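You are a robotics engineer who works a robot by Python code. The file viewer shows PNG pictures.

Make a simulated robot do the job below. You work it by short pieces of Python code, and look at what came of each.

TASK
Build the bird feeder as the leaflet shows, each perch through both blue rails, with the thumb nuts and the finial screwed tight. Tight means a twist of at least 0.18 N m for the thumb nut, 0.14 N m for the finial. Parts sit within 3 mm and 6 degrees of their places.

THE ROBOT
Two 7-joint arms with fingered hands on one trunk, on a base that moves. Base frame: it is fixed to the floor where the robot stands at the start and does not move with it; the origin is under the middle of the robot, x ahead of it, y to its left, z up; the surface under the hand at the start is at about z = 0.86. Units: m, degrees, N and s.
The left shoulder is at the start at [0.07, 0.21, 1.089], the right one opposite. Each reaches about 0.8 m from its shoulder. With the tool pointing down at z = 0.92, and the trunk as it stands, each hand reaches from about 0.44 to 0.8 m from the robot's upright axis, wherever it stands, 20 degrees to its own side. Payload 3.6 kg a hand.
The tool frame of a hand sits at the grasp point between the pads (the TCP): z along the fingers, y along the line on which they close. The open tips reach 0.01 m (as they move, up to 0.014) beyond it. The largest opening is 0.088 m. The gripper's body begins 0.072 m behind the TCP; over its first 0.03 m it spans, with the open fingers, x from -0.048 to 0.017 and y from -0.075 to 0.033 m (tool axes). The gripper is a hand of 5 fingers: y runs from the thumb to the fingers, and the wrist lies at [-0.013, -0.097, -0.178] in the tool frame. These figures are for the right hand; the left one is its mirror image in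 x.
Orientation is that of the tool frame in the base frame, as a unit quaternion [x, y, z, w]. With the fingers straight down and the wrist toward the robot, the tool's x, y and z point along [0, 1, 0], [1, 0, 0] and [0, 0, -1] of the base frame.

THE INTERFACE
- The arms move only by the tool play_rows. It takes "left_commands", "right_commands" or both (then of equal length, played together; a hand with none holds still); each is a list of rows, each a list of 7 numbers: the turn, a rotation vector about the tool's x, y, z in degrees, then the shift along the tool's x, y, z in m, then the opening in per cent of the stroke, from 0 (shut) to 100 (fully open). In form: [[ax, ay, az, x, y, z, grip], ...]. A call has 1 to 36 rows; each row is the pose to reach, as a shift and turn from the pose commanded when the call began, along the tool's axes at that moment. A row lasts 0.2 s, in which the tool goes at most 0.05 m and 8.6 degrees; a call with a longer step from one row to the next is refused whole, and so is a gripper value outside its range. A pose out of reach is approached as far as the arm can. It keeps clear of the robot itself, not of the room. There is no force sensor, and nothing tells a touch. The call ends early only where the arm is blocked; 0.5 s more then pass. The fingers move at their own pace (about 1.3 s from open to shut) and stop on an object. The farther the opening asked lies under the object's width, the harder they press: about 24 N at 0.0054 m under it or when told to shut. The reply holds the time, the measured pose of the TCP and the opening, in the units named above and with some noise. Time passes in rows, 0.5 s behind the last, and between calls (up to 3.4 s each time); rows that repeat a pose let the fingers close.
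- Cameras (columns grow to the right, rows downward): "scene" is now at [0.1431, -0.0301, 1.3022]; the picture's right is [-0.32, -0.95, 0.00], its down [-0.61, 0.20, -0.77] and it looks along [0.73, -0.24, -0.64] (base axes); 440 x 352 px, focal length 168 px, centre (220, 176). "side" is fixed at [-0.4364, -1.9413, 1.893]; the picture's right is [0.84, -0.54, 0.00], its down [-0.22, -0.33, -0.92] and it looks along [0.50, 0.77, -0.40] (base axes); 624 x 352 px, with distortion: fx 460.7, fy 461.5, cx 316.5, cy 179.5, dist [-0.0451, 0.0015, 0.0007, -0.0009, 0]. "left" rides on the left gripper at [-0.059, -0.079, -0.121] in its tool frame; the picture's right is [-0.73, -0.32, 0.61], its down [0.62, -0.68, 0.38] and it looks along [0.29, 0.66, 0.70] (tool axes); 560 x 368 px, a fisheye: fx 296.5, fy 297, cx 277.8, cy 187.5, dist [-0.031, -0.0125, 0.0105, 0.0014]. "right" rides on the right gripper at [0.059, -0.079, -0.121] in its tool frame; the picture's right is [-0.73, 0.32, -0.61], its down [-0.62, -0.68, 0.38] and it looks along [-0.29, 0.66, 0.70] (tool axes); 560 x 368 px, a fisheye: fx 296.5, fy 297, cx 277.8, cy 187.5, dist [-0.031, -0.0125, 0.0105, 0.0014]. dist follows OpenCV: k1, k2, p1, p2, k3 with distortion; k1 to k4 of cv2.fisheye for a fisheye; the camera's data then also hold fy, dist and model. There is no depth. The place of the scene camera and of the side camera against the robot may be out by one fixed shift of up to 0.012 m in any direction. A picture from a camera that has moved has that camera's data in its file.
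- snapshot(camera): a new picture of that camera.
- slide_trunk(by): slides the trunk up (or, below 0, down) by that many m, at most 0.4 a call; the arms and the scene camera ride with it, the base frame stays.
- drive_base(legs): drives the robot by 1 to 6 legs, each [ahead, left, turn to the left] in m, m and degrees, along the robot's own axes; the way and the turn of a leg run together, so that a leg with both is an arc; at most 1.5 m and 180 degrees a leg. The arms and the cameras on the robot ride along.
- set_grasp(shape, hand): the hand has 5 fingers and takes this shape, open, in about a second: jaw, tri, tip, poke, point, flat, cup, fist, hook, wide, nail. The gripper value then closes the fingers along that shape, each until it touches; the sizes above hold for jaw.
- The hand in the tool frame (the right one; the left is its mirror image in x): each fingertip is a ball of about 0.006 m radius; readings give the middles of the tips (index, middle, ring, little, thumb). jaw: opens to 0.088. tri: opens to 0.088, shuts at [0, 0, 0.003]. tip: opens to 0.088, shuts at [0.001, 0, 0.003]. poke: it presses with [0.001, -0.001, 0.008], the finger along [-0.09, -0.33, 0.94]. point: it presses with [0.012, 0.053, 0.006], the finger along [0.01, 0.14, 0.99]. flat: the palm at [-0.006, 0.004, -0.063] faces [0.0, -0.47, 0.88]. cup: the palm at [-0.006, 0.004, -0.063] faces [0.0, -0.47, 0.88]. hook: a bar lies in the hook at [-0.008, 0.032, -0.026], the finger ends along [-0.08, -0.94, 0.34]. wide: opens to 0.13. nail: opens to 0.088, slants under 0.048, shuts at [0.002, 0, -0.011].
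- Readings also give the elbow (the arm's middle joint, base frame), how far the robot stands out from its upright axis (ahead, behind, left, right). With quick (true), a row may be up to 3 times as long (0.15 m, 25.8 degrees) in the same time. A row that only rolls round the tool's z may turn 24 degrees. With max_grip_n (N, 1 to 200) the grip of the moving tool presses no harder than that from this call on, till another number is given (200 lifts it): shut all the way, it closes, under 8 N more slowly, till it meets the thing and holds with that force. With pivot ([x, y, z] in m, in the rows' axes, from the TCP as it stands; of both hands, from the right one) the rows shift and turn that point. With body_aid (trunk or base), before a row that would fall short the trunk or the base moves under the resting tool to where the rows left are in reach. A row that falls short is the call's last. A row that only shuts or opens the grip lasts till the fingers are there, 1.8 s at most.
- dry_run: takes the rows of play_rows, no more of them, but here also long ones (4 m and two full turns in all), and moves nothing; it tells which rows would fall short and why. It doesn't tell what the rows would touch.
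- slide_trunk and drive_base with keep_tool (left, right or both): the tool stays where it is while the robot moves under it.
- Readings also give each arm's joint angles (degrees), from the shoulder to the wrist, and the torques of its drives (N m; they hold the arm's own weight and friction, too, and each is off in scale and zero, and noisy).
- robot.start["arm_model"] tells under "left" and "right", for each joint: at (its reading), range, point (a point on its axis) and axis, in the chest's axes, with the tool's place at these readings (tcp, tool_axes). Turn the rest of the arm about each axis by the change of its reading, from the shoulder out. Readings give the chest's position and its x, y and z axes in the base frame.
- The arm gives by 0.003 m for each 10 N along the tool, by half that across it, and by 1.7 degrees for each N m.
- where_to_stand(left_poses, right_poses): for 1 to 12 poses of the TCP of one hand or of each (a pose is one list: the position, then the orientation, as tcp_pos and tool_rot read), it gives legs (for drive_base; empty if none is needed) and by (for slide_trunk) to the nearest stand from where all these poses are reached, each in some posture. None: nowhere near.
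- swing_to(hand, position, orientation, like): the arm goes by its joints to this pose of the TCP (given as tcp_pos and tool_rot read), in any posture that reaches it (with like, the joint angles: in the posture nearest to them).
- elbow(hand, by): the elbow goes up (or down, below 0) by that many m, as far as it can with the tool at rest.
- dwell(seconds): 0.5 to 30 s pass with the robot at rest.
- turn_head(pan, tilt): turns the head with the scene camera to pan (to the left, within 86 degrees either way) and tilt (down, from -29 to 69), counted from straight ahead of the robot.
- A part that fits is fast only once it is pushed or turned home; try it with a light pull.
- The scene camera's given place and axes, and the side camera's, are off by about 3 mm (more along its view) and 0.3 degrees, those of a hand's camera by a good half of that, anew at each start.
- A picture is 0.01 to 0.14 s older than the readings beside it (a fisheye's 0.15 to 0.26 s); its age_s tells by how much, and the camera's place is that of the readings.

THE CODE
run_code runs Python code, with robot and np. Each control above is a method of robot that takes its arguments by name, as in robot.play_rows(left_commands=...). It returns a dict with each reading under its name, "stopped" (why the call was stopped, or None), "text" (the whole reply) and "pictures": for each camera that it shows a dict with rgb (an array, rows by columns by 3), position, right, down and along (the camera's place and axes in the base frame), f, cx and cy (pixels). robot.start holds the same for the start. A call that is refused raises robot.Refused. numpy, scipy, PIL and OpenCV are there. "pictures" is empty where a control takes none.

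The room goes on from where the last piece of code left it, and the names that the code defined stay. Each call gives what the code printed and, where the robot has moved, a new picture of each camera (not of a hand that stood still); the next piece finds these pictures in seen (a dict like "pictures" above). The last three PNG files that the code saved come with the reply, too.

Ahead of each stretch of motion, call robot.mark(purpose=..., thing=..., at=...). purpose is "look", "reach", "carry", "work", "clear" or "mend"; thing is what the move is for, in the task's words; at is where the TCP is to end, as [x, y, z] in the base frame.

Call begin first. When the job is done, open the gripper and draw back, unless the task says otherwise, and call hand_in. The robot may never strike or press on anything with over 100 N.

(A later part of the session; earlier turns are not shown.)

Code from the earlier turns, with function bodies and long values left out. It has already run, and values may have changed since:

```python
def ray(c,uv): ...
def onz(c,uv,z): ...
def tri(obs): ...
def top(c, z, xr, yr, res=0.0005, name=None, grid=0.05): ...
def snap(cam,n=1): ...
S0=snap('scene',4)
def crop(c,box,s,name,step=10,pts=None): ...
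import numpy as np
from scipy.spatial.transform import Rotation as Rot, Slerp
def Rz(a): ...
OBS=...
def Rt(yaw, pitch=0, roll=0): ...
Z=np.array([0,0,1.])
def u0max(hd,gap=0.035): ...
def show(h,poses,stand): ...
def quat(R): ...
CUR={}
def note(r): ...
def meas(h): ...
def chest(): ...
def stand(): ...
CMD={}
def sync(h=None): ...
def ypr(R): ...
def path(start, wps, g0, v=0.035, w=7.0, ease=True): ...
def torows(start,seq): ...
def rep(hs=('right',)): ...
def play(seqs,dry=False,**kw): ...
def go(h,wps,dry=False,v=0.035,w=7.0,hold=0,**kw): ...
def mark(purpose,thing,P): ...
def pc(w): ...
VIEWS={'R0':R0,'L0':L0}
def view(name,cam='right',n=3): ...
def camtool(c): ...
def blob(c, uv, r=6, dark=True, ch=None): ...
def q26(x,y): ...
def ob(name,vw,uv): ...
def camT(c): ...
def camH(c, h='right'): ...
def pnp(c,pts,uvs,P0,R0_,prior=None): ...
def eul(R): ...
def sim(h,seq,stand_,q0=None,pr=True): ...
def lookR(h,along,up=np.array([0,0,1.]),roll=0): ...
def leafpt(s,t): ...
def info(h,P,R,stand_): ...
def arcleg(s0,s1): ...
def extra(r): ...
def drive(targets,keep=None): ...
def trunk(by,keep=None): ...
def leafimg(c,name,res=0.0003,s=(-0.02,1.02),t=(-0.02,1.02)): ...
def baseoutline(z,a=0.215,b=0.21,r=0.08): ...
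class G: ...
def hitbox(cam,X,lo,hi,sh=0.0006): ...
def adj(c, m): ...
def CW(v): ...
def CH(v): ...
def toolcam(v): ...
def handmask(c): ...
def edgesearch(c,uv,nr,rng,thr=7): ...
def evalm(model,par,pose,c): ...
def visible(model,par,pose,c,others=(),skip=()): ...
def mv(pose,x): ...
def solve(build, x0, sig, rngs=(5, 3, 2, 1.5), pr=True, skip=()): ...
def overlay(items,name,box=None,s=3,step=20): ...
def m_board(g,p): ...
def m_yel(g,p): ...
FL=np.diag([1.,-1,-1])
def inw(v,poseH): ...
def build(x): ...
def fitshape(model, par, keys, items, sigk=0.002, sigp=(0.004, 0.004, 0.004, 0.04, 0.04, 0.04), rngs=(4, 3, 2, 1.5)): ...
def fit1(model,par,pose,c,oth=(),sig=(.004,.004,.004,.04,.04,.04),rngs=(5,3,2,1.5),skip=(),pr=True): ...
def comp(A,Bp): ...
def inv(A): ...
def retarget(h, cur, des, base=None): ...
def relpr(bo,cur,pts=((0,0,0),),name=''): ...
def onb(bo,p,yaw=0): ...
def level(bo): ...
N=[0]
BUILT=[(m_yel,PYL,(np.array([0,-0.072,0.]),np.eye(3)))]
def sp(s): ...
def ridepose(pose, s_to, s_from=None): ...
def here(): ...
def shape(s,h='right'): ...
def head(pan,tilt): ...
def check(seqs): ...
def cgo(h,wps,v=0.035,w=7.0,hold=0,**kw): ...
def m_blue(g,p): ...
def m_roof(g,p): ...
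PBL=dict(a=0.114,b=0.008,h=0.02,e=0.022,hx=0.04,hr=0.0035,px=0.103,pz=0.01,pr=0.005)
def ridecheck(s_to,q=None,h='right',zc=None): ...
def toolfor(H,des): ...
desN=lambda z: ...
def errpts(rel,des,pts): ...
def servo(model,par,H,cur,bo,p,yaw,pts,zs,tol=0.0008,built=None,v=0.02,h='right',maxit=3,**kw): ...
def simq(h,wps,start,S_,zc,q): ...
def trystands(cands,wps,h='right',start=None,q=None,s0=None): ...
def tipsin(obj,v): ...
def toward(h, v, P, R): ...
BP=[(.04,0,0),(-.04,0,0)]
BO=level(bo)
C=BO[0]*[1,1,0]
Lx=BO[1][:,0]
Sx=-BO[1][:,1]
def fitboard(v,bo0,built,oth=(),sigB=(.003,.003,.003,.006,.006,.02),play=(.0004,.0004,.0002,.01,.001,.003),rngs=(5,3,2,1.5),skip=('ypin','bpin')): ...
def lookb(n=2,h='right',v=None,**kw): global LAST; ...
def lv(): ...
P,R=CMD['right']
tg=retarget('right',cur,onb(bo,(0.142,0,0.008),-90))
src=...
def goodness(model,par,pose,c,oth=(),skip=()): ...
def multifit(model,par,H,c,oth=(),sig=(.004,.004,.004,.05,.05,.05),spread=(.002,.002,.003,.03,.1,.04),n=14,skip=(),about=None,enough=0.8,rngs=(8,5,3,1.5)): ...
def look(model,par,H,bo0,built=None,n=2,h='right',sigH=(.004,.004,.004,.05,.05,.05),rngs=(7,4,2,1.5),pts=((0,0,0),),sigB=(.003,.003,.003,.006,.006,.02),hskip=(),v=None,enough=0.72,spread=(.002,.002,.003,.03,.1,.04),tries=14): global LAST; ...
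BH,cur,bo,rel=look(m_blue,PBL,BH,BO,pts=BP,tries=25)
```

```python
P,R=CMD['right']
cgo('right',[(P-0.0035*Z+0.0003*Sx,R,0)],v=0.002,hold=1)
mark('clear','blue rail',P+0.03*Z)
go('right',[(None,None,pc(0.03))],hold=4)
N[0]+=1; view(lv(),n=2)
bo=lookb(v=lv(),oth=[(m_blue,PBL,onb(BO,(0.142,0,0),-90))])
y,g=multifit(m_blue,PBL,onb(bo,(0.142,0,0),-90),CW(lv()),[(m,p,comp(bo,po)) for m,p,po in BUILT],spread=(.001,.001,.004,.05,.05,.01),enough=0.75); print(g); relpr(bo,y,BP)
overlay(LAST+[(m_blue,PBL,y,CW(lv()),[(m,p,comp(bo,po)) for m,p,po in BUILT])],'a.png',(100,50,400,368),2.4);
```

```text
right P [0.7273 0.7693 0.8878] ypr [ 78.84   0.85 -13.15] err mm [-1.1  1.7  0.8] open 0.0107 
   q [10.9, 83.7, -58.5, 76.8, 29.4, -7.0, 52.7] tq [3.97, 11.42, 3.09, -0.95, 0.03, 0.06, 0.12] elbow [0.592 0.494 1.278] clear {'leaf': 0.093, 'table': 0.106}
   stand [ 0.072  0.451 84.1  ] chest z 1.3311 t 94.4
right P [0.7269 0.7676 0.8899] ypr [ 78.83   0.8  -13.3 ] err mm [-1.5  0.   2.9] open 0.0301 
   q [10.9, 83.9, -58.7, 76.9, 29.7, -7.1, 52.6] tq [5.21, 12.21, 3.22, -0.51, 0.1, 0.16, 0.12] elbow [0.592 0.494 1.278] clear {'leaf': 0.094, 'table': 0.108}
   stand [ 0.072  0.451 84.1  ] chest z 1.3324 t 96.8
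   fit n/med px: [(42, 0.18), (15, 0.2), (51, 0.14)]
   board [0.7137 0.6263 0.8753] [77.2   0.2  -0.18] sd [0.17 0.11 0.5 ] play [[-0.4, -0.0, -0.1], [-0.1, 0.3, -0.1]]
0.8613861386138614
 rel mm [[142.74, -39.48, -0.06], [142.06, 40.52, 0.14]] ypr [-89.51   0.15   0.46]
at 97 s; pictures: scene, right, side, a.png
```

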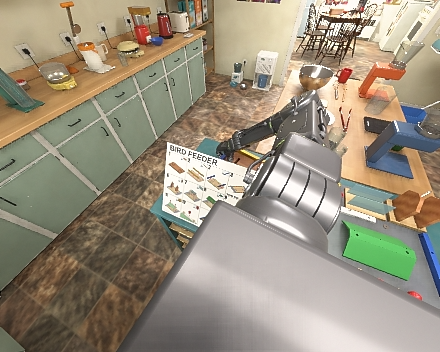

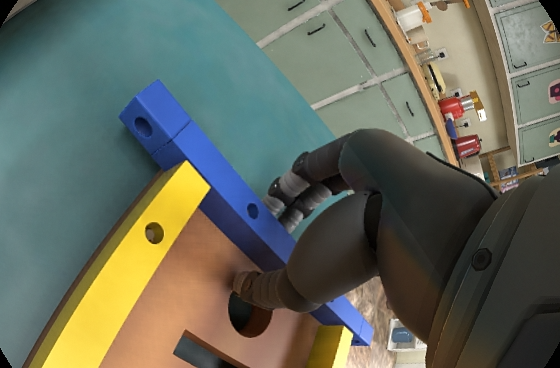

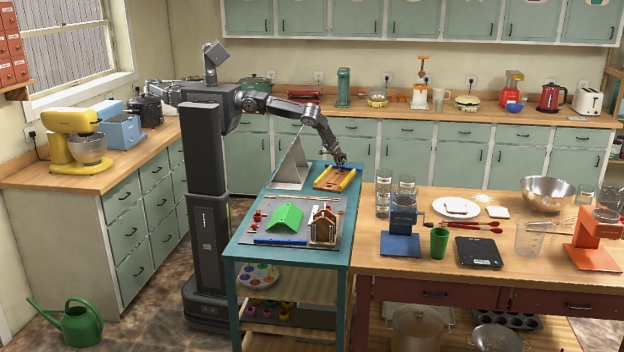

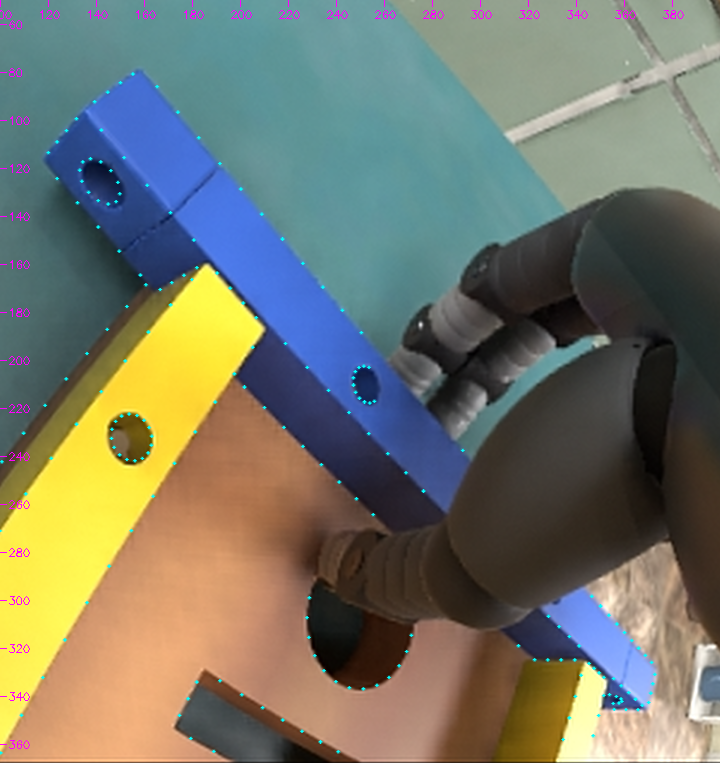

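```python
BUILT.append((m_blue,PBL,(np.array([0.142,0,0.]),Rz(-90))))
P,R=CMD['right']; SP=(-0.035,-0.09,68)
mark('reach','blue rail',(0.552,-0.088,0.88))
rp=ridepose(((0.575,-0.09,0.995),Rt(76,0,-6)),SP); print(rp[0],ypr(rp[1]))
wps=[(P+0.035*Z,R,None,0.018),(rp[0],rp[1],None)]
r=simq('right',wps,CMD['right'],stand(),1.331,np.array(CUR['right_joint angles'])); print(r,ridecheck(SP,r[0]))
print(simq('right',[((0.552,-0.088,0.92),Rt(93.6,0,-5)),((0.552,-0.088,0.88),None)],(np.array((0.575,-0.09,0.995)),Rt(76,0,-6)),SP,1.331,r[0]))
if r[2]>0.04:
    cgo('right',wps); rc_=ridecheck(SP); print(rc_)
    if min(rc_.values())>0.04:
        drive([SP])
        cgo('right',[((0.551,-0.088,0.915),Rt(93.6,0,-5),None)],hold=2)
        view('b2a',n=2); B2,g=multifit(m_blue,PBL,(np.array([0.5525,-0.0895,0.866]),Rz(3.6)),CW('b2a'),sig=(.004,.004,.003,.004,.004,.02),spread=(.003,.003,.001,0,0,.01)); print(B2[0],eul(B2[1]),g); tipsin(B2,'b2a')
```

```text
[0.65831865 0.62010951 0.995     ] [92.1  0.  -6. ]
(array([  51.3780841 ,  118.53582178, -105.36298315,  107.36678052,   -3.10500398,   10.32641712,   75.80809812]), 28, 0.061, 'leaf', 0.0002) {'leaf': 0.053, 'jars': 0.243, 'grinder': 0.311, 'gables': 0.093, 'panes': 0.14, 'table': 0.216}
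(array([  84.1262105 ,  103.74251422, -146.        ,   89.215182  ,   11.51503957,   21.48282626,   43.20076145]), 1, 0.084, 'gables', 0.0001)
right P [0.6594 0.6214 0.9959] ypr [92.21 -0.14 -5.77] err mm [1.1 1.3 0.9] open 0.0304 
   q [56.0, 119.7, -107.9, 107.7, -16.2, 11.0, 87.3] tq [-0.83, 6.51, 3.94, -0.56, 0.19, 0.06, 0.15] elbow [0.559 0.357 1.396] clear {'leaf': 0.06}
   stand [ 0.072  0.451 84.1  ] chest z 1.3328 t 99.9
{'leaf': 0.051, 'jars': 0.244, 'grinder': 0.312, 'gables': 0.095, 'panes': 0.14, 'table': 0.217}
left P [0.0058 0.4649 1.1697] ypr [52.99 15.04  0.09] err mm [0. 0. 0.] open 0.0878 
   q [92.3, 61.5, -95.7, 124.6, 43.5, -55.7, 64.1] tq [12.8, 0.1, 8.16, -0.13, -0.5, 0.27, 0.12] elbow [-0.377  0.306  1.334] clear {}
right P [ 0.5743 -0.0921  0.9957] ypr [76.05 -0.36 -5.75] err mm [0. 0. 0.] open 0.0304 
   q [56.0, 119.7, -107.8, 107.7, -16.2, 11.0, 87.3] tq [-0.1, 7.62, 3.4, -0.58, 0.06, 0.11, 0.08] elbow [ 0.405 -0.314  1.396] clear {}
   stand [-0.036 -0.094 67.9  ] chest z 1.332 t 103.9
right P [ 0.5499 -0.0871  0.9139] ypr [93.6   0.11 -4.93] err mm [-1.1  0.9 -1.1] open 0.0304 
   q [81.1, 111.7, -134.7, 95.9, -14.8, 20.9, 65.9] tq [-0.66, 1.25, 4.15, 0.0, 0.17, 0.14, 0.17] elbow [ 0.422 -0.303  1.326] clear {'gables': 0.09}
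   stand [-0.036 -0.094 67.9  ] chest z 1.332 t 105.3
[ 0.55215169 -0.08762547  0.86594624] [4.06403841 0.08127467 0.15635693] 0.9357142857142857
tips in part frame [[-8.0, 23.9, 45.6], [5.9, 23.7, 44.8], [-1.8, -19.2, 46.4]] tcp [-1.7  2.7 48.6]
at 105 s; pictures: scene, right, left, side
```

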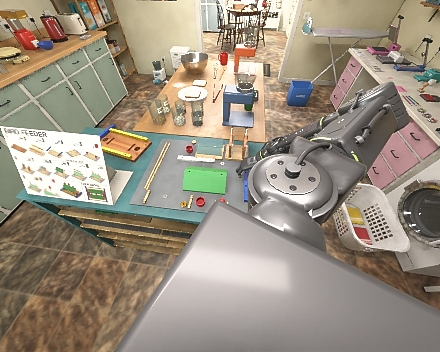

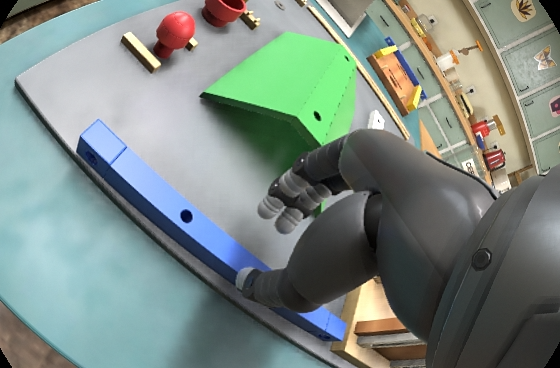

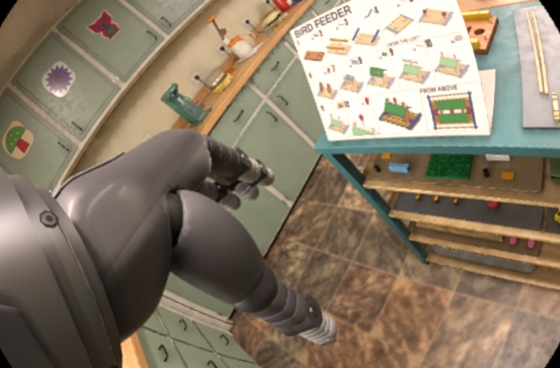

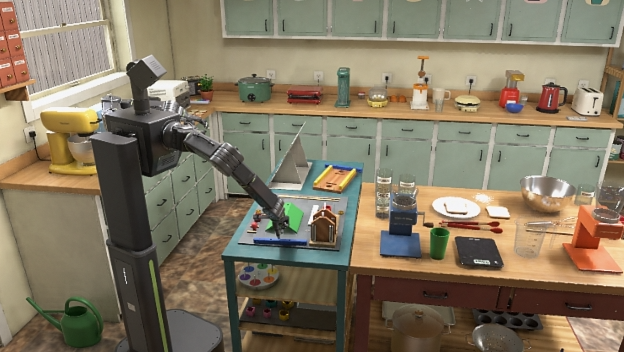

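```python
def pickdown(model,par,obj,v,pt,R,h='right',vv=0.012,grip=None,name=None,sig=(.004,.004,.004,.004,.004,.02),skip=()):
    tg=toward(h,v,obj[0]+obj[1]@np.array(pt),R)
    cgo(h,[(tg[0],tg[1],grip,vv)],hold=2)
    N[0]+=1; view(lv(),h,2); o,g=multifit(model,par,obj,CW(lv()),sig=sig,spread=(.003,.003,.002,0,0,.01),skip=skip,enough=0.7); print('good',round(g,2),o[0].round(4),eul(o[1]).round(2))
    rel,tp=tipsin(o,lv()); return o,rel,np.linalg.norm(rel[0]-pt),g
B2,rel,e,g=pickdown(m_blue,PBL,B2,'b2a',(-0.001,0,0.014),Rt(90+eul(B2[1])[0],0,-5))
if e<0.0035 and g>0.6:
    go('right',[(None,None,0)],max_grip_n=12)
    mark('carry','blue rail',C-0.142*Lx+0.89*Z)
    P,R=CMD['right']; cgo('right',[(P+[-0.002,0,0.02],R,0,0.012),(P+[-0.025,0.015,0.1],R,0)],hold=1)
    view('b2c',n=2); BH,g=multifit(m_blue,PBL,inv(rel),CH('b2c')); print(BH[0],eul(BH[1]@FL),g)
    for S_ in [(0.068,0.25,84),(0.05,0.15,75),(0.035,0.25,60),(0.03,0.33,50),(0.0,0.25,65),(0.03,0.4,40)]:
        tg=toolfor(BH,onb(BO,(-0.142,0,0.1),-90)); rp=ridepose(tg,S_); print(S_,rp[0].round(3),ypr(rp[1]).round(0))
        r=simq('right',[rp],CMD['right'],stand(),1.331,np.array(CUR['right_joint angles'])); print('   ',r[0].round(0),r[1:],ridecheck(S_,r[0]))
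        r=simq('right',[(tg[0]-0.1*Z,tg[1])],tg,S_,1.331,r[0]); print('   ',r[0].round(0),r[1:])
```

```text
right P [ 0.554  -0.0898  0.8799] ypr [93.97  0.2  -4.89] err mm [ 2.1  0.8 -0.5] open 0.0304 
   q [85.8, 103.8, -147.9, 88.5, 12.0, 22.4, 42.1] tq [-0.24, 0.5, 2.79, -0.15, 0.2, 0.25, 0.07] elbow [ 0.449 -0.273  1.312] clear {'gables': 0.084, 'table': 0.1}
   stand [-0.036 -0.094 67.9  ] chest z 1.335 t 106.8
good 0.93 [ 0.5539 -0.0905  0.8664] [ 3.58 -0.1   0.17]
tips in part frame [[-5.9, 22.5, 10.3], [8.0, 22.5, 9.4], [1.0, -20.4, 11.1]] tcp [ 0.8  1.5 13.3]
right P [ 0.5538 -0.0902  0.8798] ypr [93.97  0.2  -4.89] err mm [ 1.9  0.3 -0.6] open 0.0122 
   q [85.8, 103.9, -147.8, 88.6, 11.9, 22.3, 42.2] tq [0.41, 0.23, 3.27, -0.33, 0.11, 0.32, 0.13] elbow [ 0.442 -0.275  1.314] clear {'gables': 0.084, 'table': 0.1}
   stand [-0.036 -0.094 67.9  ] chest z 1.3349 t 108.2
right P [ 0.5277 -0.0751  0.9792] ypr [93.92 -0.12 -5.  ] err mm [ 0.8  0.5 -1.2] open 0.0108 
   q [50.7, 116.5, -107.2, 110.0, -3.4, 17.0, 61.9] tq [0.27, 6.86, 3.33, -0.42, 0.24, 0.3, 0.11] elbow [ 0.416 -0.299  1.398] clear {}
   stand [-0.036 -0.094 67.9  ] chest z 1.335 t 110.1
[ 0.00229059 -0.00201594  0.01326643] [-178.11510149   -5.94850907   -1.0690564 ] 0.9473684210526315
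(0.068, 0.25, 84) [ 0.621 -0.034  0.99 ] [63.  1. -6.]
    [ 34. 109. -86. 102.   8.  -1.  84.] (33, 0.086, 'gables', 0.0001) {'leaf': 0.079, 'jars': 0.231, 'grinder': 0.29, 'gables': 0.079, 'panes': 0.128, 'table': 0.213}
    [  90.   97. -146.   89.  -60.   -5.  145.] (1, 0.089, 'leaf', 0.0002)
(0.05, 0.15, 75) [0.633 0.165 0.99 ] [72.  1. -6.]
    [-57. 117.   4.  85.  -2.   1. 112.] (9, 0.085, 'gables', 0.0002) {'leaf': 0.079, 'jars': 0.231, 'grinder': 0.302, 'gables': 0.103, 'panes': 0.13, 'table': 0.213}
    [-65. 114.   6.  82. -64.  -5. 171.] (1, 0.085, 'leaf', 0.0819)
(0.035, 0.25, 60) [0.572 0.232 0.99 ] [87.  1. -6.]
    [-65. 123.  15.  86.  -8.   4. 111.] (1, 0.111, 'gables', 0.0002) {'leaf': 0.079, 'jars': 0.231, 'grinder': 0.34, 'gables': 0.164, 'panes': 0.146, 'table': 0.213}
    [-65. 136.  -7.  80. 102.  20.  15.] (1, 0.096, 'leaf', 0.1537)
(0.03, 0.33, 50) [0.535 0.258 0.99 ] [97.  1. -6.]
    [-65. 131.  10.  86.  45.  10.  59.] (1, 0.121, 'gables', 0.0002) {'leaf': 0.079, 'jars': 0.231, 'grinder': 0.352, 'gables': 0.19, 'panes': 0.158, 'table': 0.213}
    [-65. 138.  -3.  82.  98.  19.  10.] (1, 0.099, 'leaf', 0.1599)
(0.0, 0.25, 65) [0.633 0.18  0.99 ] [82.  1. -6.]
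    [-65. 113.  17.  79. -23.  11. 120.] (1, 0.082, 'gables', 0.0002) {'leaf': 0.079, 'jars': 0.231, 'grinder': 0.291, 'gables': 0.106, 'panes': 0.129, 'table': 0.213}
    [-65. 110.  15.  85.  67.   0.  26.] (1, 0.084, 'leaf', 0.1033)
(0.03, 0.4, 40) [0.498 0.29  0.99 ] [107.   1.  -6.]
    [-65. 146.   1.  86.  69.  21.  41.] (1, 0.125, 'gables', 0.0066) {'leaf': 0.076, 'jars': 0.236, 'grinder': 0.363, 'gables': 0.224, 'panes': 0.176, 'table': 0.217}
    [-65. 146.  -2.  94.  96.  20.  12.] (1, 0.065, 'leaf', 0.0987)
at 110 s; pictures: scene, right, side
```

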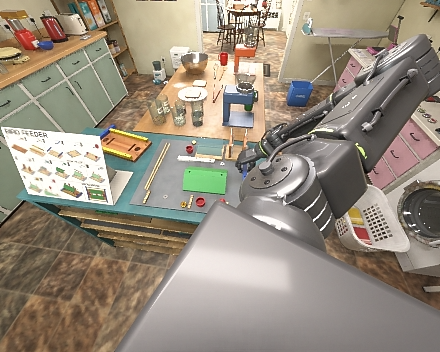

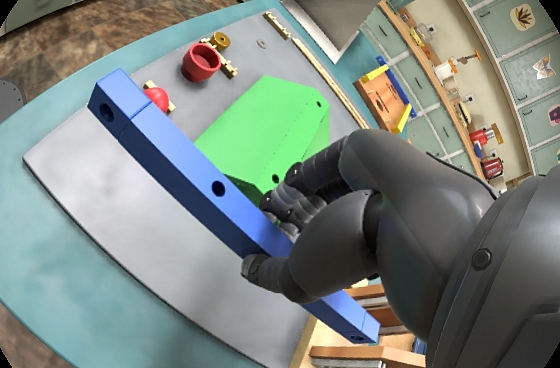

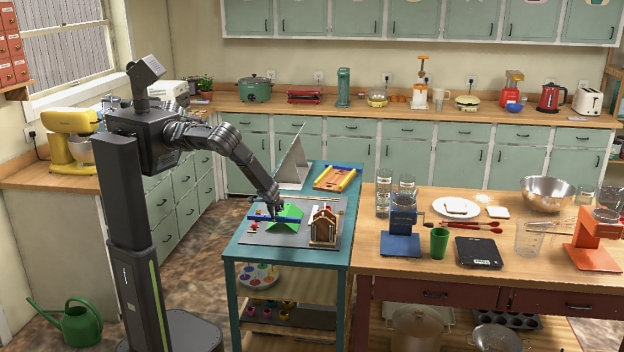

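```python
S2=snap('scene',3); D2=snap('side',3)
crop(S0,(236,128,330,192),14,'a.png',5); crop(D2,(300,192,346,252),16,'b.png',5)
crop(VIEWS['R0'],(235,215,440,368),6,'c.png',10);
```

```text
at 110 s; pictures: a.png, b.png, c.png
```

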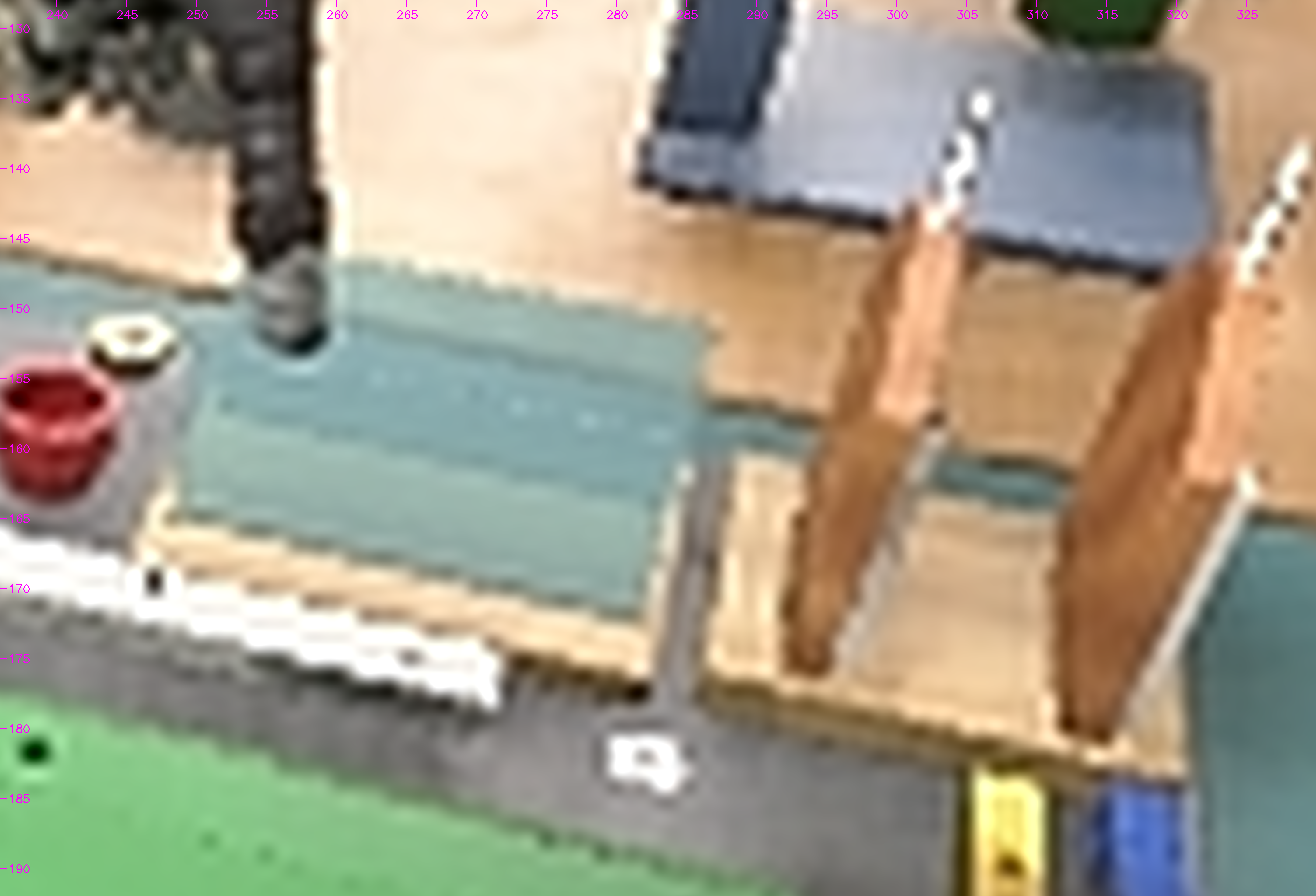

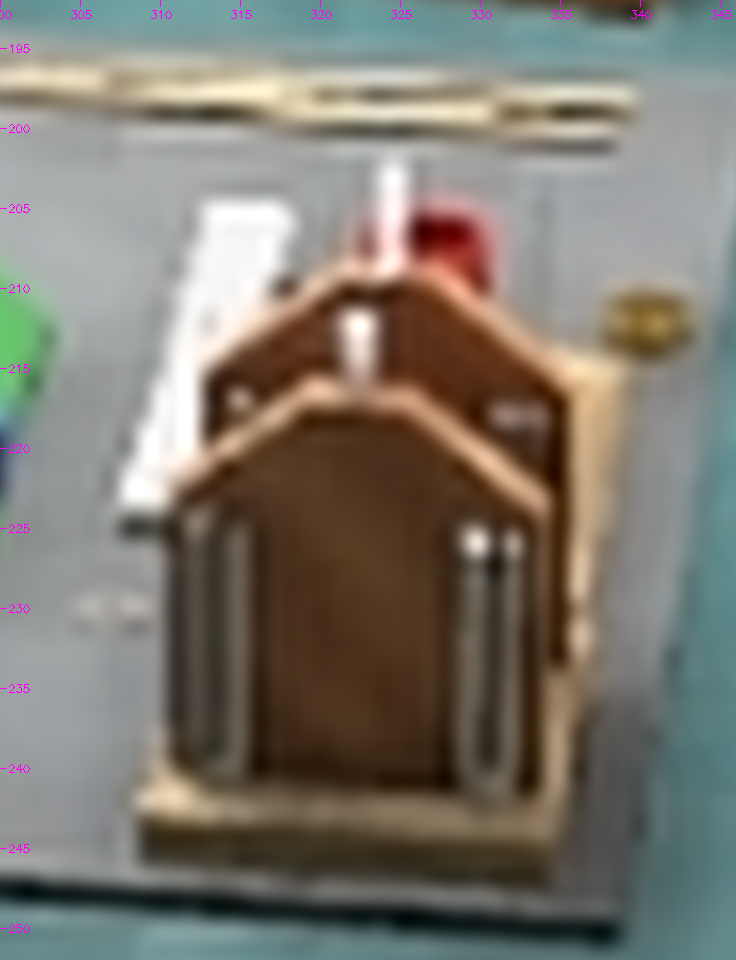

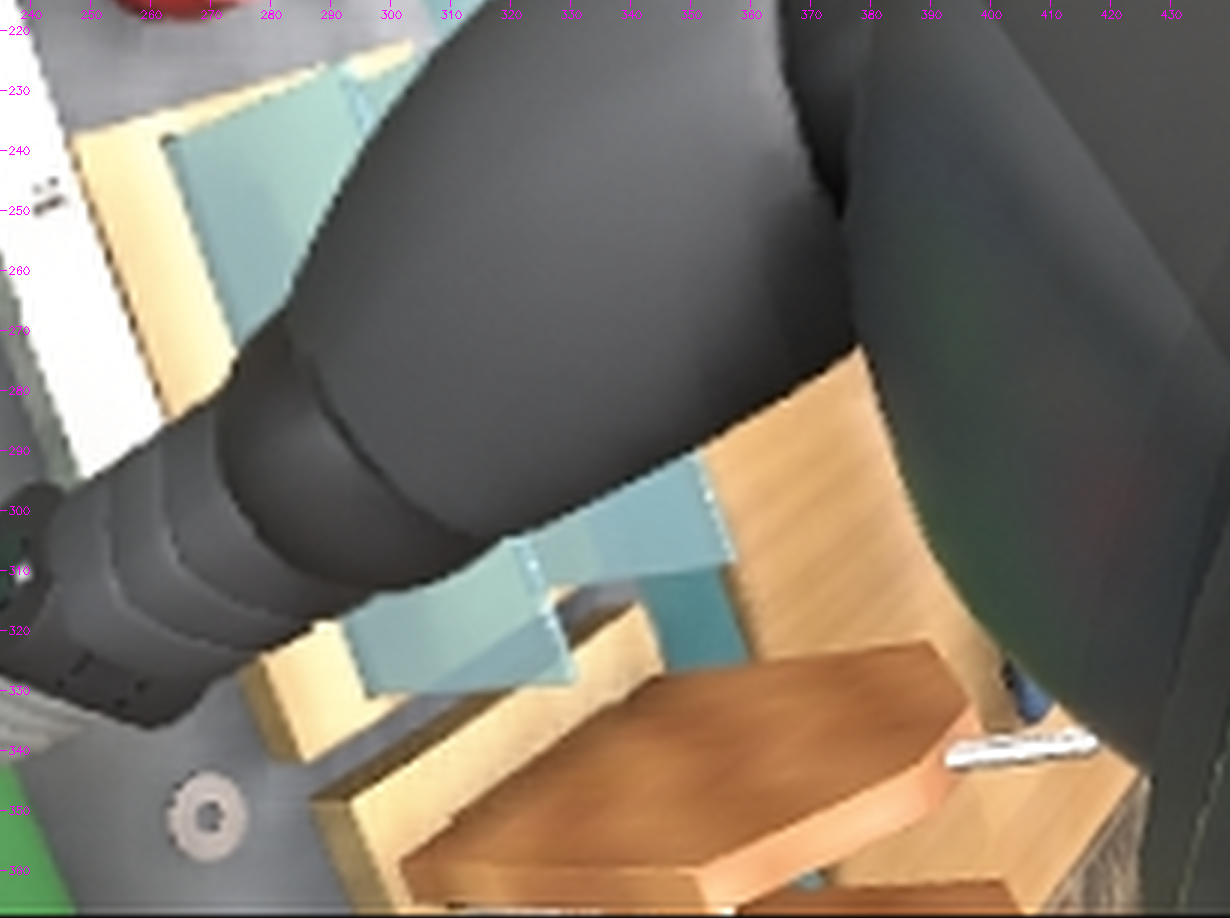

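```python
c=CW('R0')
def vertz(c,uv,xy):
    d=ray(c,uv); t=((np.array(xy)-c['position'][:2])@d[:2])/(d[:2]@d[:2]); P=c['position']+t*d; return P.round(4)
rb_=onz(c,(280,338),0.867); print('rack bottom corner',rb_, 'top',vertz(c,(286,342),rb_[:2]))
for z in (0.879,0.883):
    p=onz(c,[(296,331),(263,238.5),(302,358.5)],z); print(z,p.round(4),vertz(c,(331,328.5),p[0,:2]),vertz(c,(351,360),p[2,:2]))
sC=camT(S0); dC=camT(D2)
print('stud1 tip',tri([(c,(418,338.5)),(sC,(306,134.5)),(dC,(324.5,202))]))
print('stud1 base',tri([(c,(393,342)),(sC,(303,143.5)),(dC,(324.5,209))]))
print('stud2 tip',tri([(sC,(329,138.5)),(dC,(322.3,211.5))]))
print('pane2 top',tri([(c,(357.5,308.5)),(sC,(286.5,151.5))]),'pane1 top',tri([(c,(331,328.5)),(sC,(285,159.5))]))
```

```text
rack bottom corner [0.67236761 0.04350374 0.867     ] top [0.6699 0.0386 0.8799]
0.879 [[0.6926 0.0448 0.879 ]
 [0.6934 0.1795 0.879 ]
 [0.6853 0.0042 0.879 ]] [0.6928 0.0454 0.9428] [0.6851 0.0039 0.9639]
0.883 [[0.6894 0.0462 0.883 ]
 [0.6903 0.1791 0.883 ]
 [0.6822 0.0061 0.883 ]] [0.6897 0.0468 0.946 ] [0.682  0.0058 0.9668]
stud1 tip (array([0.73132635, 0.00277104, 1.03212282]), [array([ 1.1, -1.7]), array([0.7, 2.6]), array([ 0.6, -1.6])])
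stud1 base (array([0.73131517, 0.00240402, 0.99799887]), [array([ 1.4, -1.8]), array([0.7, 2.3]), array([ 0.6, -1.4])])
stud2 tip (array([ 0.73482619, -0.07010721,  1.02786804]), [array([0.7, 3.3]), array([ 1.4, -2.4])])
pane2 top (array([0.72977479, 0.05331526, 0.96209436]), [array([0.9, 0.2]), array([-0.3,  0.2])]) pane1 top (array([0.67683508, 0.05200469, 0.95968276]), [array([0.6, 0.2]), array([-0.2,  0.1])])
at 110 s; pictures: none, as the robot has not moved
```

```python
OBS['gables']=([0.68,-0.08,0.8],[0.785,0.015,1.03]); OBS['panes']=([0.685,0.04,0.8],[0.75,0.185,0.947])
drive([(0.028,0.27,68)])
trunk(-0.12,'right')
tg=toolfor(BH,onb(BO,(-0.142,0,0.06),-90))
wps=[(tg[0]+[-0.01,-0.05,0.02],tg[1],0),(tg[0],tg[1],0)]
r=simq('right',wps+[(tg[0]-0.06*Z,None)],CMD['right'],stand(),CUR['chest position'][2],np.array(CUR['right_joint angles'])); print(r)
if r[2]>0.04:
    cgo('right',wps,hold=2)
    BH,cur,bo,rel=look(m_blue,PBL,BH,BO,pts=BP)
    overlay(LAST,'a.png',(0,0,400,368),2.2)
```

```text
left P [0.0627 0.8278 1.1697] ypr [53.32 14.87  0.07] err mm [0. 0. 0.] open 0.0878 
   q [92.1, 61.5, -95.8, 124.6, 43.1, -55.5, 64.3] tq [12.66, -0.02, 8.12, 0.1, -0.5, 0.26, 0.11] elbow [-0.318  0.664  1.336] clear {}
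right P [0.5897 0.2902 0.9803] ypr [94.28 -0.03 -4.97] err mm [0. 0. 0.] open 0.0107 
   q [50.7, 116.4, -107.2, 109.9, -3.4, 17.0, 61.9] tq [0.23, 8.43, 2.97, -0.28, 0.23, 0.33, 0.11] elbow [0.481 0.066 1.4  ] clear {}
   stand [ 0.029  0.269 68.5  ] chest z 1.3351 t 113.0
right P [0.5895 0.2887 0.9808] ypr [94.29  0.08 -4.93] err mm [0. 0. 0.] open 0.0117 
   q [35.4, 133.2, -85.7, 118.8, -4.9, 26.1, 74.0] tq [-0.16, 9.16, 3.13, -2.1, 0.21, 0.09, 0.15] elbow [0.434 0.064 1.371] clear {}
   stand [ 0.029  0.269 68.5  ] chest z 1.2157 t 115.6
(array([-36.8958969 , 110.77202974, -13.08707217,  92.16189699,  -4.16096623,   4.87632805, 102.38422797]), 18, 0.092, 'leaf', 0.0001)
right P [0.6815 0.4912 0.9487] ypr [79.45  0.96 -6.16] err mm [-0.7  1.2 -1.5] open 0.0112 
   q [-22.4, 118.8, -25.4, 97.0, 1.8, 8.3, 101.6] tq [7.89, 11.13, 3.65, -2.68, 0.1, -0.15, 0.13] elbow [0.528 0.221 1.333] clear {'leaf': 0.091}
   stand [ 0.029  0.269 68.5  ] chest z 1.216 t 118.2
v28 inhand [ 2.2 -2.7 12.7] [-177.91   -4.21   -0.04] good 0.90
   fit n/med px: [(115, 0.12), (21, 0.14), (98, 0.17), (113, 0.14)]
   board [0.714  0.6278 0.8754] [77.42  0.01  0.02] sd [0.16 0.15 0.24] play [[-0.3, 0.2, -0.1], [-0.3, 0.4, 0.0], [-0.1, 0.1, 0.0]]
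 rel mm [[-142.11, -38.43, 62.12], [-142.09, 41.53, 59.59]] ypr [-90.01  -1.81   1.12]
at 118 s; pictures: scene, right, left, side, a.png
```

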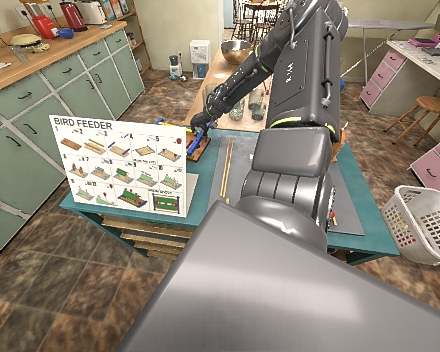

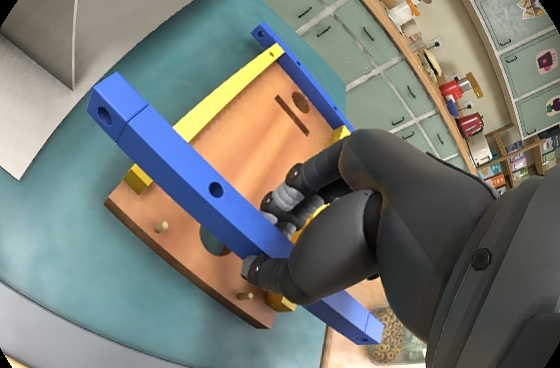

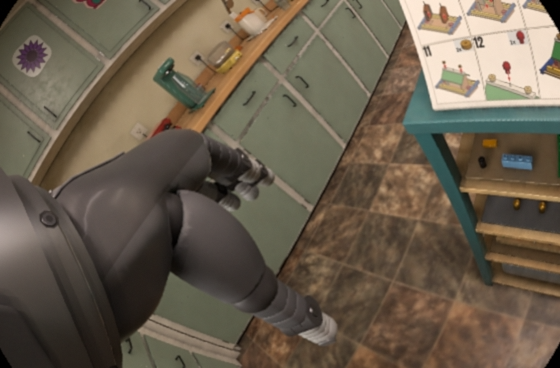

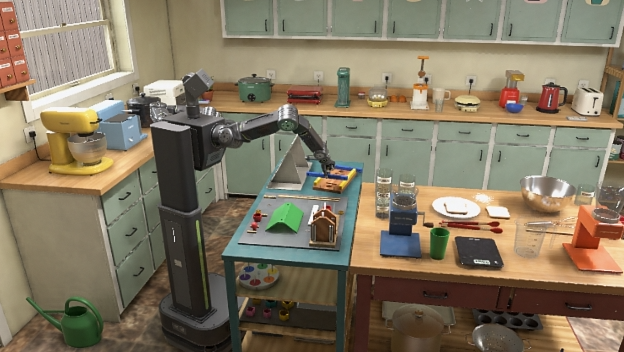

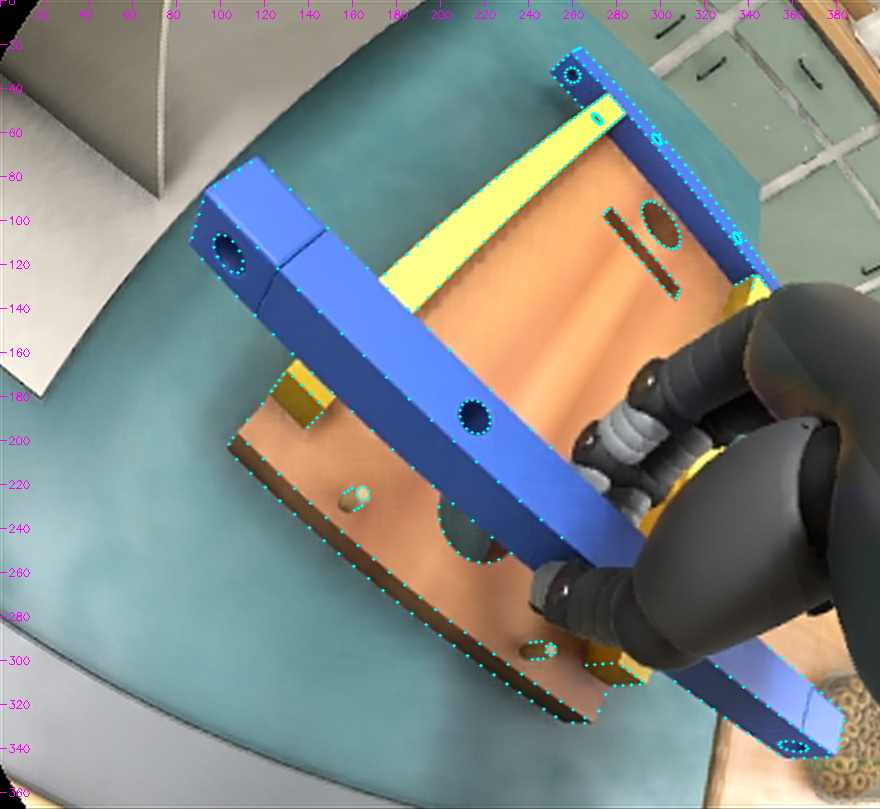

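```python
BH,cur,bo,rel,ok=servo(m_blue,PBL,BH,cur,bo,(-0.1422,0,0),-90,BP,[0.024,0.0215,0.021],tol=0.0009)
if ok:
    BH,cur,bo,rel,ok=servo(m_blue,PBL,BH,cur,bo,(-0.142,0,0),-90,BP,[0.0155,0.015],tol=0.0009,v=0.004,maxit=2)
if ok:
    tg=retarget('right',cur,onb(bo,(-0.142,0,0.008),-90))
    cgo('right',[(tg[0],tg[1],0,0.003)],hold=2)
    BH,cur,bo,rel=look(m_blue,PBL,BH,BO,pts=BP)
```

```text
right P [0.684  0.4899 0.9124] ypr [79.29 -0.19 -4.05] err mm [-0.2  0.2 -0.9] open 0.0111 
   q [-31.9, 114.8, -18.3, 92.2, 1.5, 9.5, 100.7] tq [7.91, 9.96, 3.58, -2.29, 0.1, -0.17, 0.15] elbow [0.542 0.232 1.304] clear {'leaf': 0.11}
   stand [ 0.029  0.269 68.5  ] chest z 1.216 t 119.3
v29 inhand [ 2.3 -2.8 12.6] [-177.98   -4.27   -0.06] good 0.91
   fit n/med px: [(118, 0.12), (26, 0.14), (110, 0.12), (115, 0.11)]
   board [0.7134 0.6278 0.8773] [77.38 -0.06 -0.05] sd [0.14 0.16 0.19] play [[-0.1, 0.1, -0.1], [-0.4, 0.5, -0.0], [-0.0, 0.1, 0.0]]
 rel mm [[-142.48, -40.5, 23.37], [-142.49, 39.5, 23.75]] ypr [-89.99   0.27  -0.28]
right P [0.6827 0.4918 0.9041] ypr [79.44 -0.25 -4.46] err mm [-1.1  1.6 -1.2] open 0.0115 
   q [-34.0, 113.9, -16.4, 92.0, 1.2, 8.3, 100.2] tq [7.75, 9.78, 3.54, -2.44, 0.12, -0.13, 0.08] elbow [0.543 0.238 1.297] clear {'leaf': 0.11}
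   stand [ 0.029  0.269 68.5  ] chest z 1.216 t 120.7
v30 inhand [ 2.1 -2.6 12.5] [-177.29   -5.66    0.01] good 0.89
   fit n/med px: [(117, 0.11), (31, 0.1), (108, 0.08), (115, 0.12)]
   board [0.7124 0.6262 0.8758] [77.33 -0.02  0.06] sd [0.15 0.15 0.19] play [[-0.1, 0.2, -0.1], [0.1, 0.4, 0.1], [-0.0, 0.1, 0.1]]
 rel mm [[-141.45, -39.1, 15.07], [-140.54, 40.87, 16.76]] ypr [-90.65   1.21   0.01]
right P [0.6845 0.4914 0.9029] ypr [79.82  0.18 -5.64] err mm [ 0.3  2.2 -1.5] open 0.0115 
   q [-33.4, 113.4, -16.7, 92.6, 0.6, 7.0, 99.3] tq [7.56, 10.14, 3.85, -1.87, 0.12, -0.14, 0.14] elbow [0.542 0.231 1.295] clear {'leaf': 0.109}
   stand [ 0.029  0.269 68.5  ] chest z 1.216 t 121.6
v31 inhand [ 2.  -2.6 12.5] [-176.16   -4.48    0.03] good 0.95
   fit n/med px: [(115, 0.11), (30, 0.11), (108, 0.12), (113, 0.11)]
   board [0.7123 0.6285 0.8753] [77.32 -0.09 -0.21] sd [0.15 0.18 0.21] play [[-0.1, 0.1, -0.1], [0.0, 0.4, 0.1], [-0.0, 0.1, 0.0]]
 rel mm [[-143.34, -40.66, 15.3], [-141.52, 39.31, 14.1]] ypr [-91.3   -0.86   0.42]
at 122 s; pictures: scene, right, side
```

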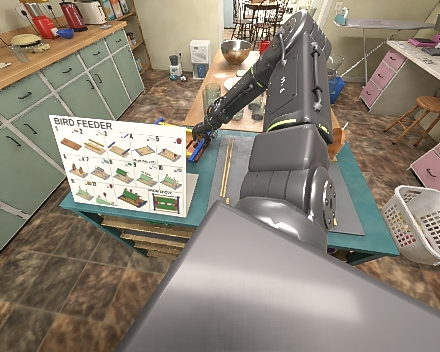

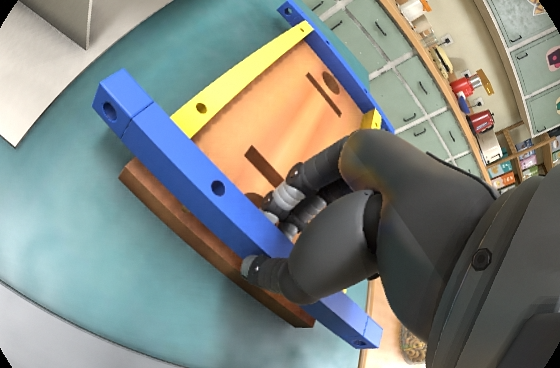

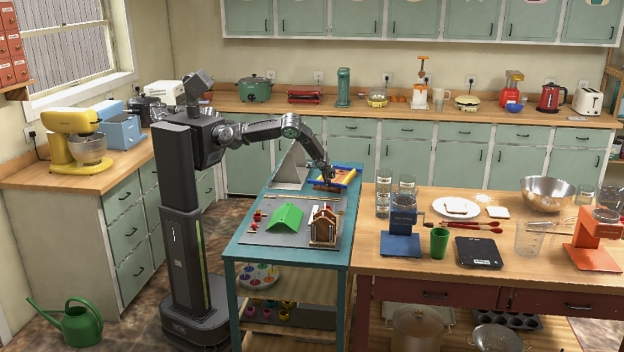

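```python
t1=retarget('right',cur,onb(bo,(-0.1422,0,0.0148),-90)); t2=retarget('right',cur,onb(bo,(-0.1422,0,0.009),-90))
cgo('right',[(t1[0],t1[1],0),(None,None,0),(t2[0],t2[1],0,0.002)],hold=2)
BH,cur,bo,rel=look(m_blue,PBL,BH,BO,pts=BP)
```

```text
right P [0.6826 0.4909 0.898 ] ypr [81.19 -0.18 -4.77] err mm [-1.2  1.2 -0.7] open 0.0115 
   q [-35.5, 112.7, -14.8, 91.0, 0.2, 9.3, 98.6] tq [8.58, 9.03, 3.6, -2.28, 0.12, 0.07, 0.15] elbow [0.541 0.232 1.294] clear {'leaf': 0.111, 'table': 0.119}
   stand [ 0.029  0.269 68.5  ] chest z 1.216 t 123.2
v32 inhand [ 1.9 -2.5 12.6] [-176.02   -4.24   -0.02] good 0.90
   fit n/med px: [(111, 0.15), (23, 0.15), (110, 0.19), (113, 0.11)]
   board [0.7118 0.6272 0.8754] [77.46  0.07 -0.  ] sd [0.15 0.17 0.2 ] play [[-0.1, 0.2, -0.1], [0.0, 0.4, 0.1], [0.0, 0.1, 0.0]]
 rel mm [[-141.36, -39.62, 9.38], [-141.26, 40.38, 8.71]] ypr [-90.07  -0.48   0.03]
at 123 s; pictures: scene, right, side
```

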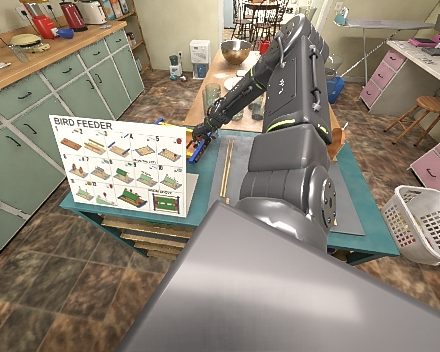

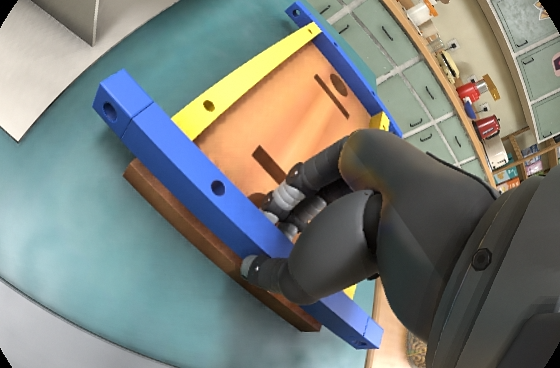

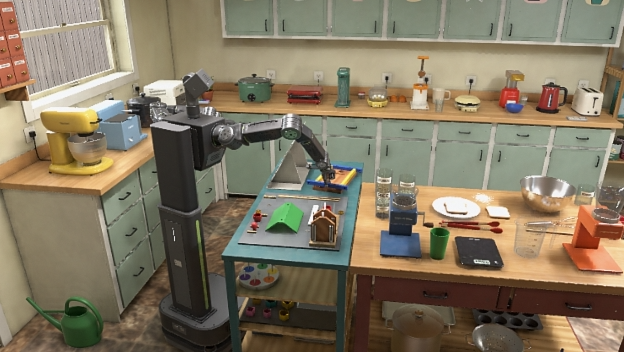

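```python
P,R=CMD['right']
cgo('right',[(P-0.0095*Z-0.0004*Lx,R,0,0.004)],hold=1)
mark('clear','blue rail',P+0.04*Z)
go('right',[(None,None,pc(0.03))],hold=3)
BUILT.append((m_blue,PBL,(np.array([-0.142,0,0.]),Rz(-90))))
mark('reach','perch',(0.62,0.37,0.875))
cgo('right',[(P+0.035*Z,R,None,0.018),((0.635,0.385,0.965),Rt(88,0,-3),None)],hold=2)
view('p0'); bo=lookb(v='p0')
y=fit1(m_blue,PBL,comp(bo,BUILT[3][2]),CW('p0'),sig=(.0006,.0006,.004,.03,.03,.01)); relpr(bo,y,BP)
overlay(LAST,'a.png',(0,0,400,368),2.6)
top(CW('p0'),0.871,(0.42,0.80),(0.32,0.42),0.00033,'b.png',0.02);
```

```text
right P [0.6823 0.49   0.8882] ypr [81.19 -0.18 -4.77] err mm [-1.4  0.7 -1. ] open 0.0116 
   q [-38.6, 111.5, -12.1, 90.0, -0.1, 8.9, 98.0] tq [7.04, 9.37, 3.3, -1.84, 0.18, 0.08, 0.12] elbow [0.545 0.233 1.28 ] clear {'leaf': 0.109, 'table': 0.109}
   stand [ 0.029  0.269 68.5  ] chest z 1.216 t 124.7
right P [0.6825 0.4912 0.8877] ypr [81.18 -0.33 -4.71] err mm [-1.2  1.9 -1.5] open 0.0313 
   q [-38.7, 111.4, -12.0, 90.0, -0.1, 8.9, 97.9] tq [8.1, 9.44, 3.39, -2.17, 0.1, -0.1, 0.11] elbow [0.545 0.233 1.28 ] clear {'leaf': 0.109, 'table': 0.108}
   stand [ 0.029  0.269 68.5  ] chest z 1.2159 t 126.5
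right P [0.6333 0.388  0.9641] ypr [88.08 -0.05 -2.98] err mm [-1.7  3.  -0.9] open 0.0312 
   q [13.7, 121.7, -60.9, 109.4, -0.8, 18.8, 88.2] tq [3.83, 11.91, 3.38, -2.17, 0.22, 0.05, 0.11] elbow [0.495 0.138 1.35 ] clear {}
   stand [ 0.029  0.269 68.5  ] chest z 1.2137 t 128.9
   fit n/med px: [(58, 0.15), (112, 0.2), (105, 0.12), (67, 0.25)]
   board [0.7137 0.6273 0.8742] [77.32  0.08 -0.03] sd [0.24 0.58 0.44] play [[0.0, 0.0, 0.0], [0.1, 0.2, 0.1], [-0.0, 0.0, 0.0], [0.0, -0.1, -0.1]]
   fit n/med px: [(77, 0.19)]
   sd mm [0.18 0.52 0.62] deg [0.73 0.5  0.42]
 rel mm [[-142.0, -40.01, -0.35], [-141.79, 39.99, -0.37]] ypr [-90.15  -0.02   0.57]
at 129 s; pictures: scene, right, side, a.png, b.png
```

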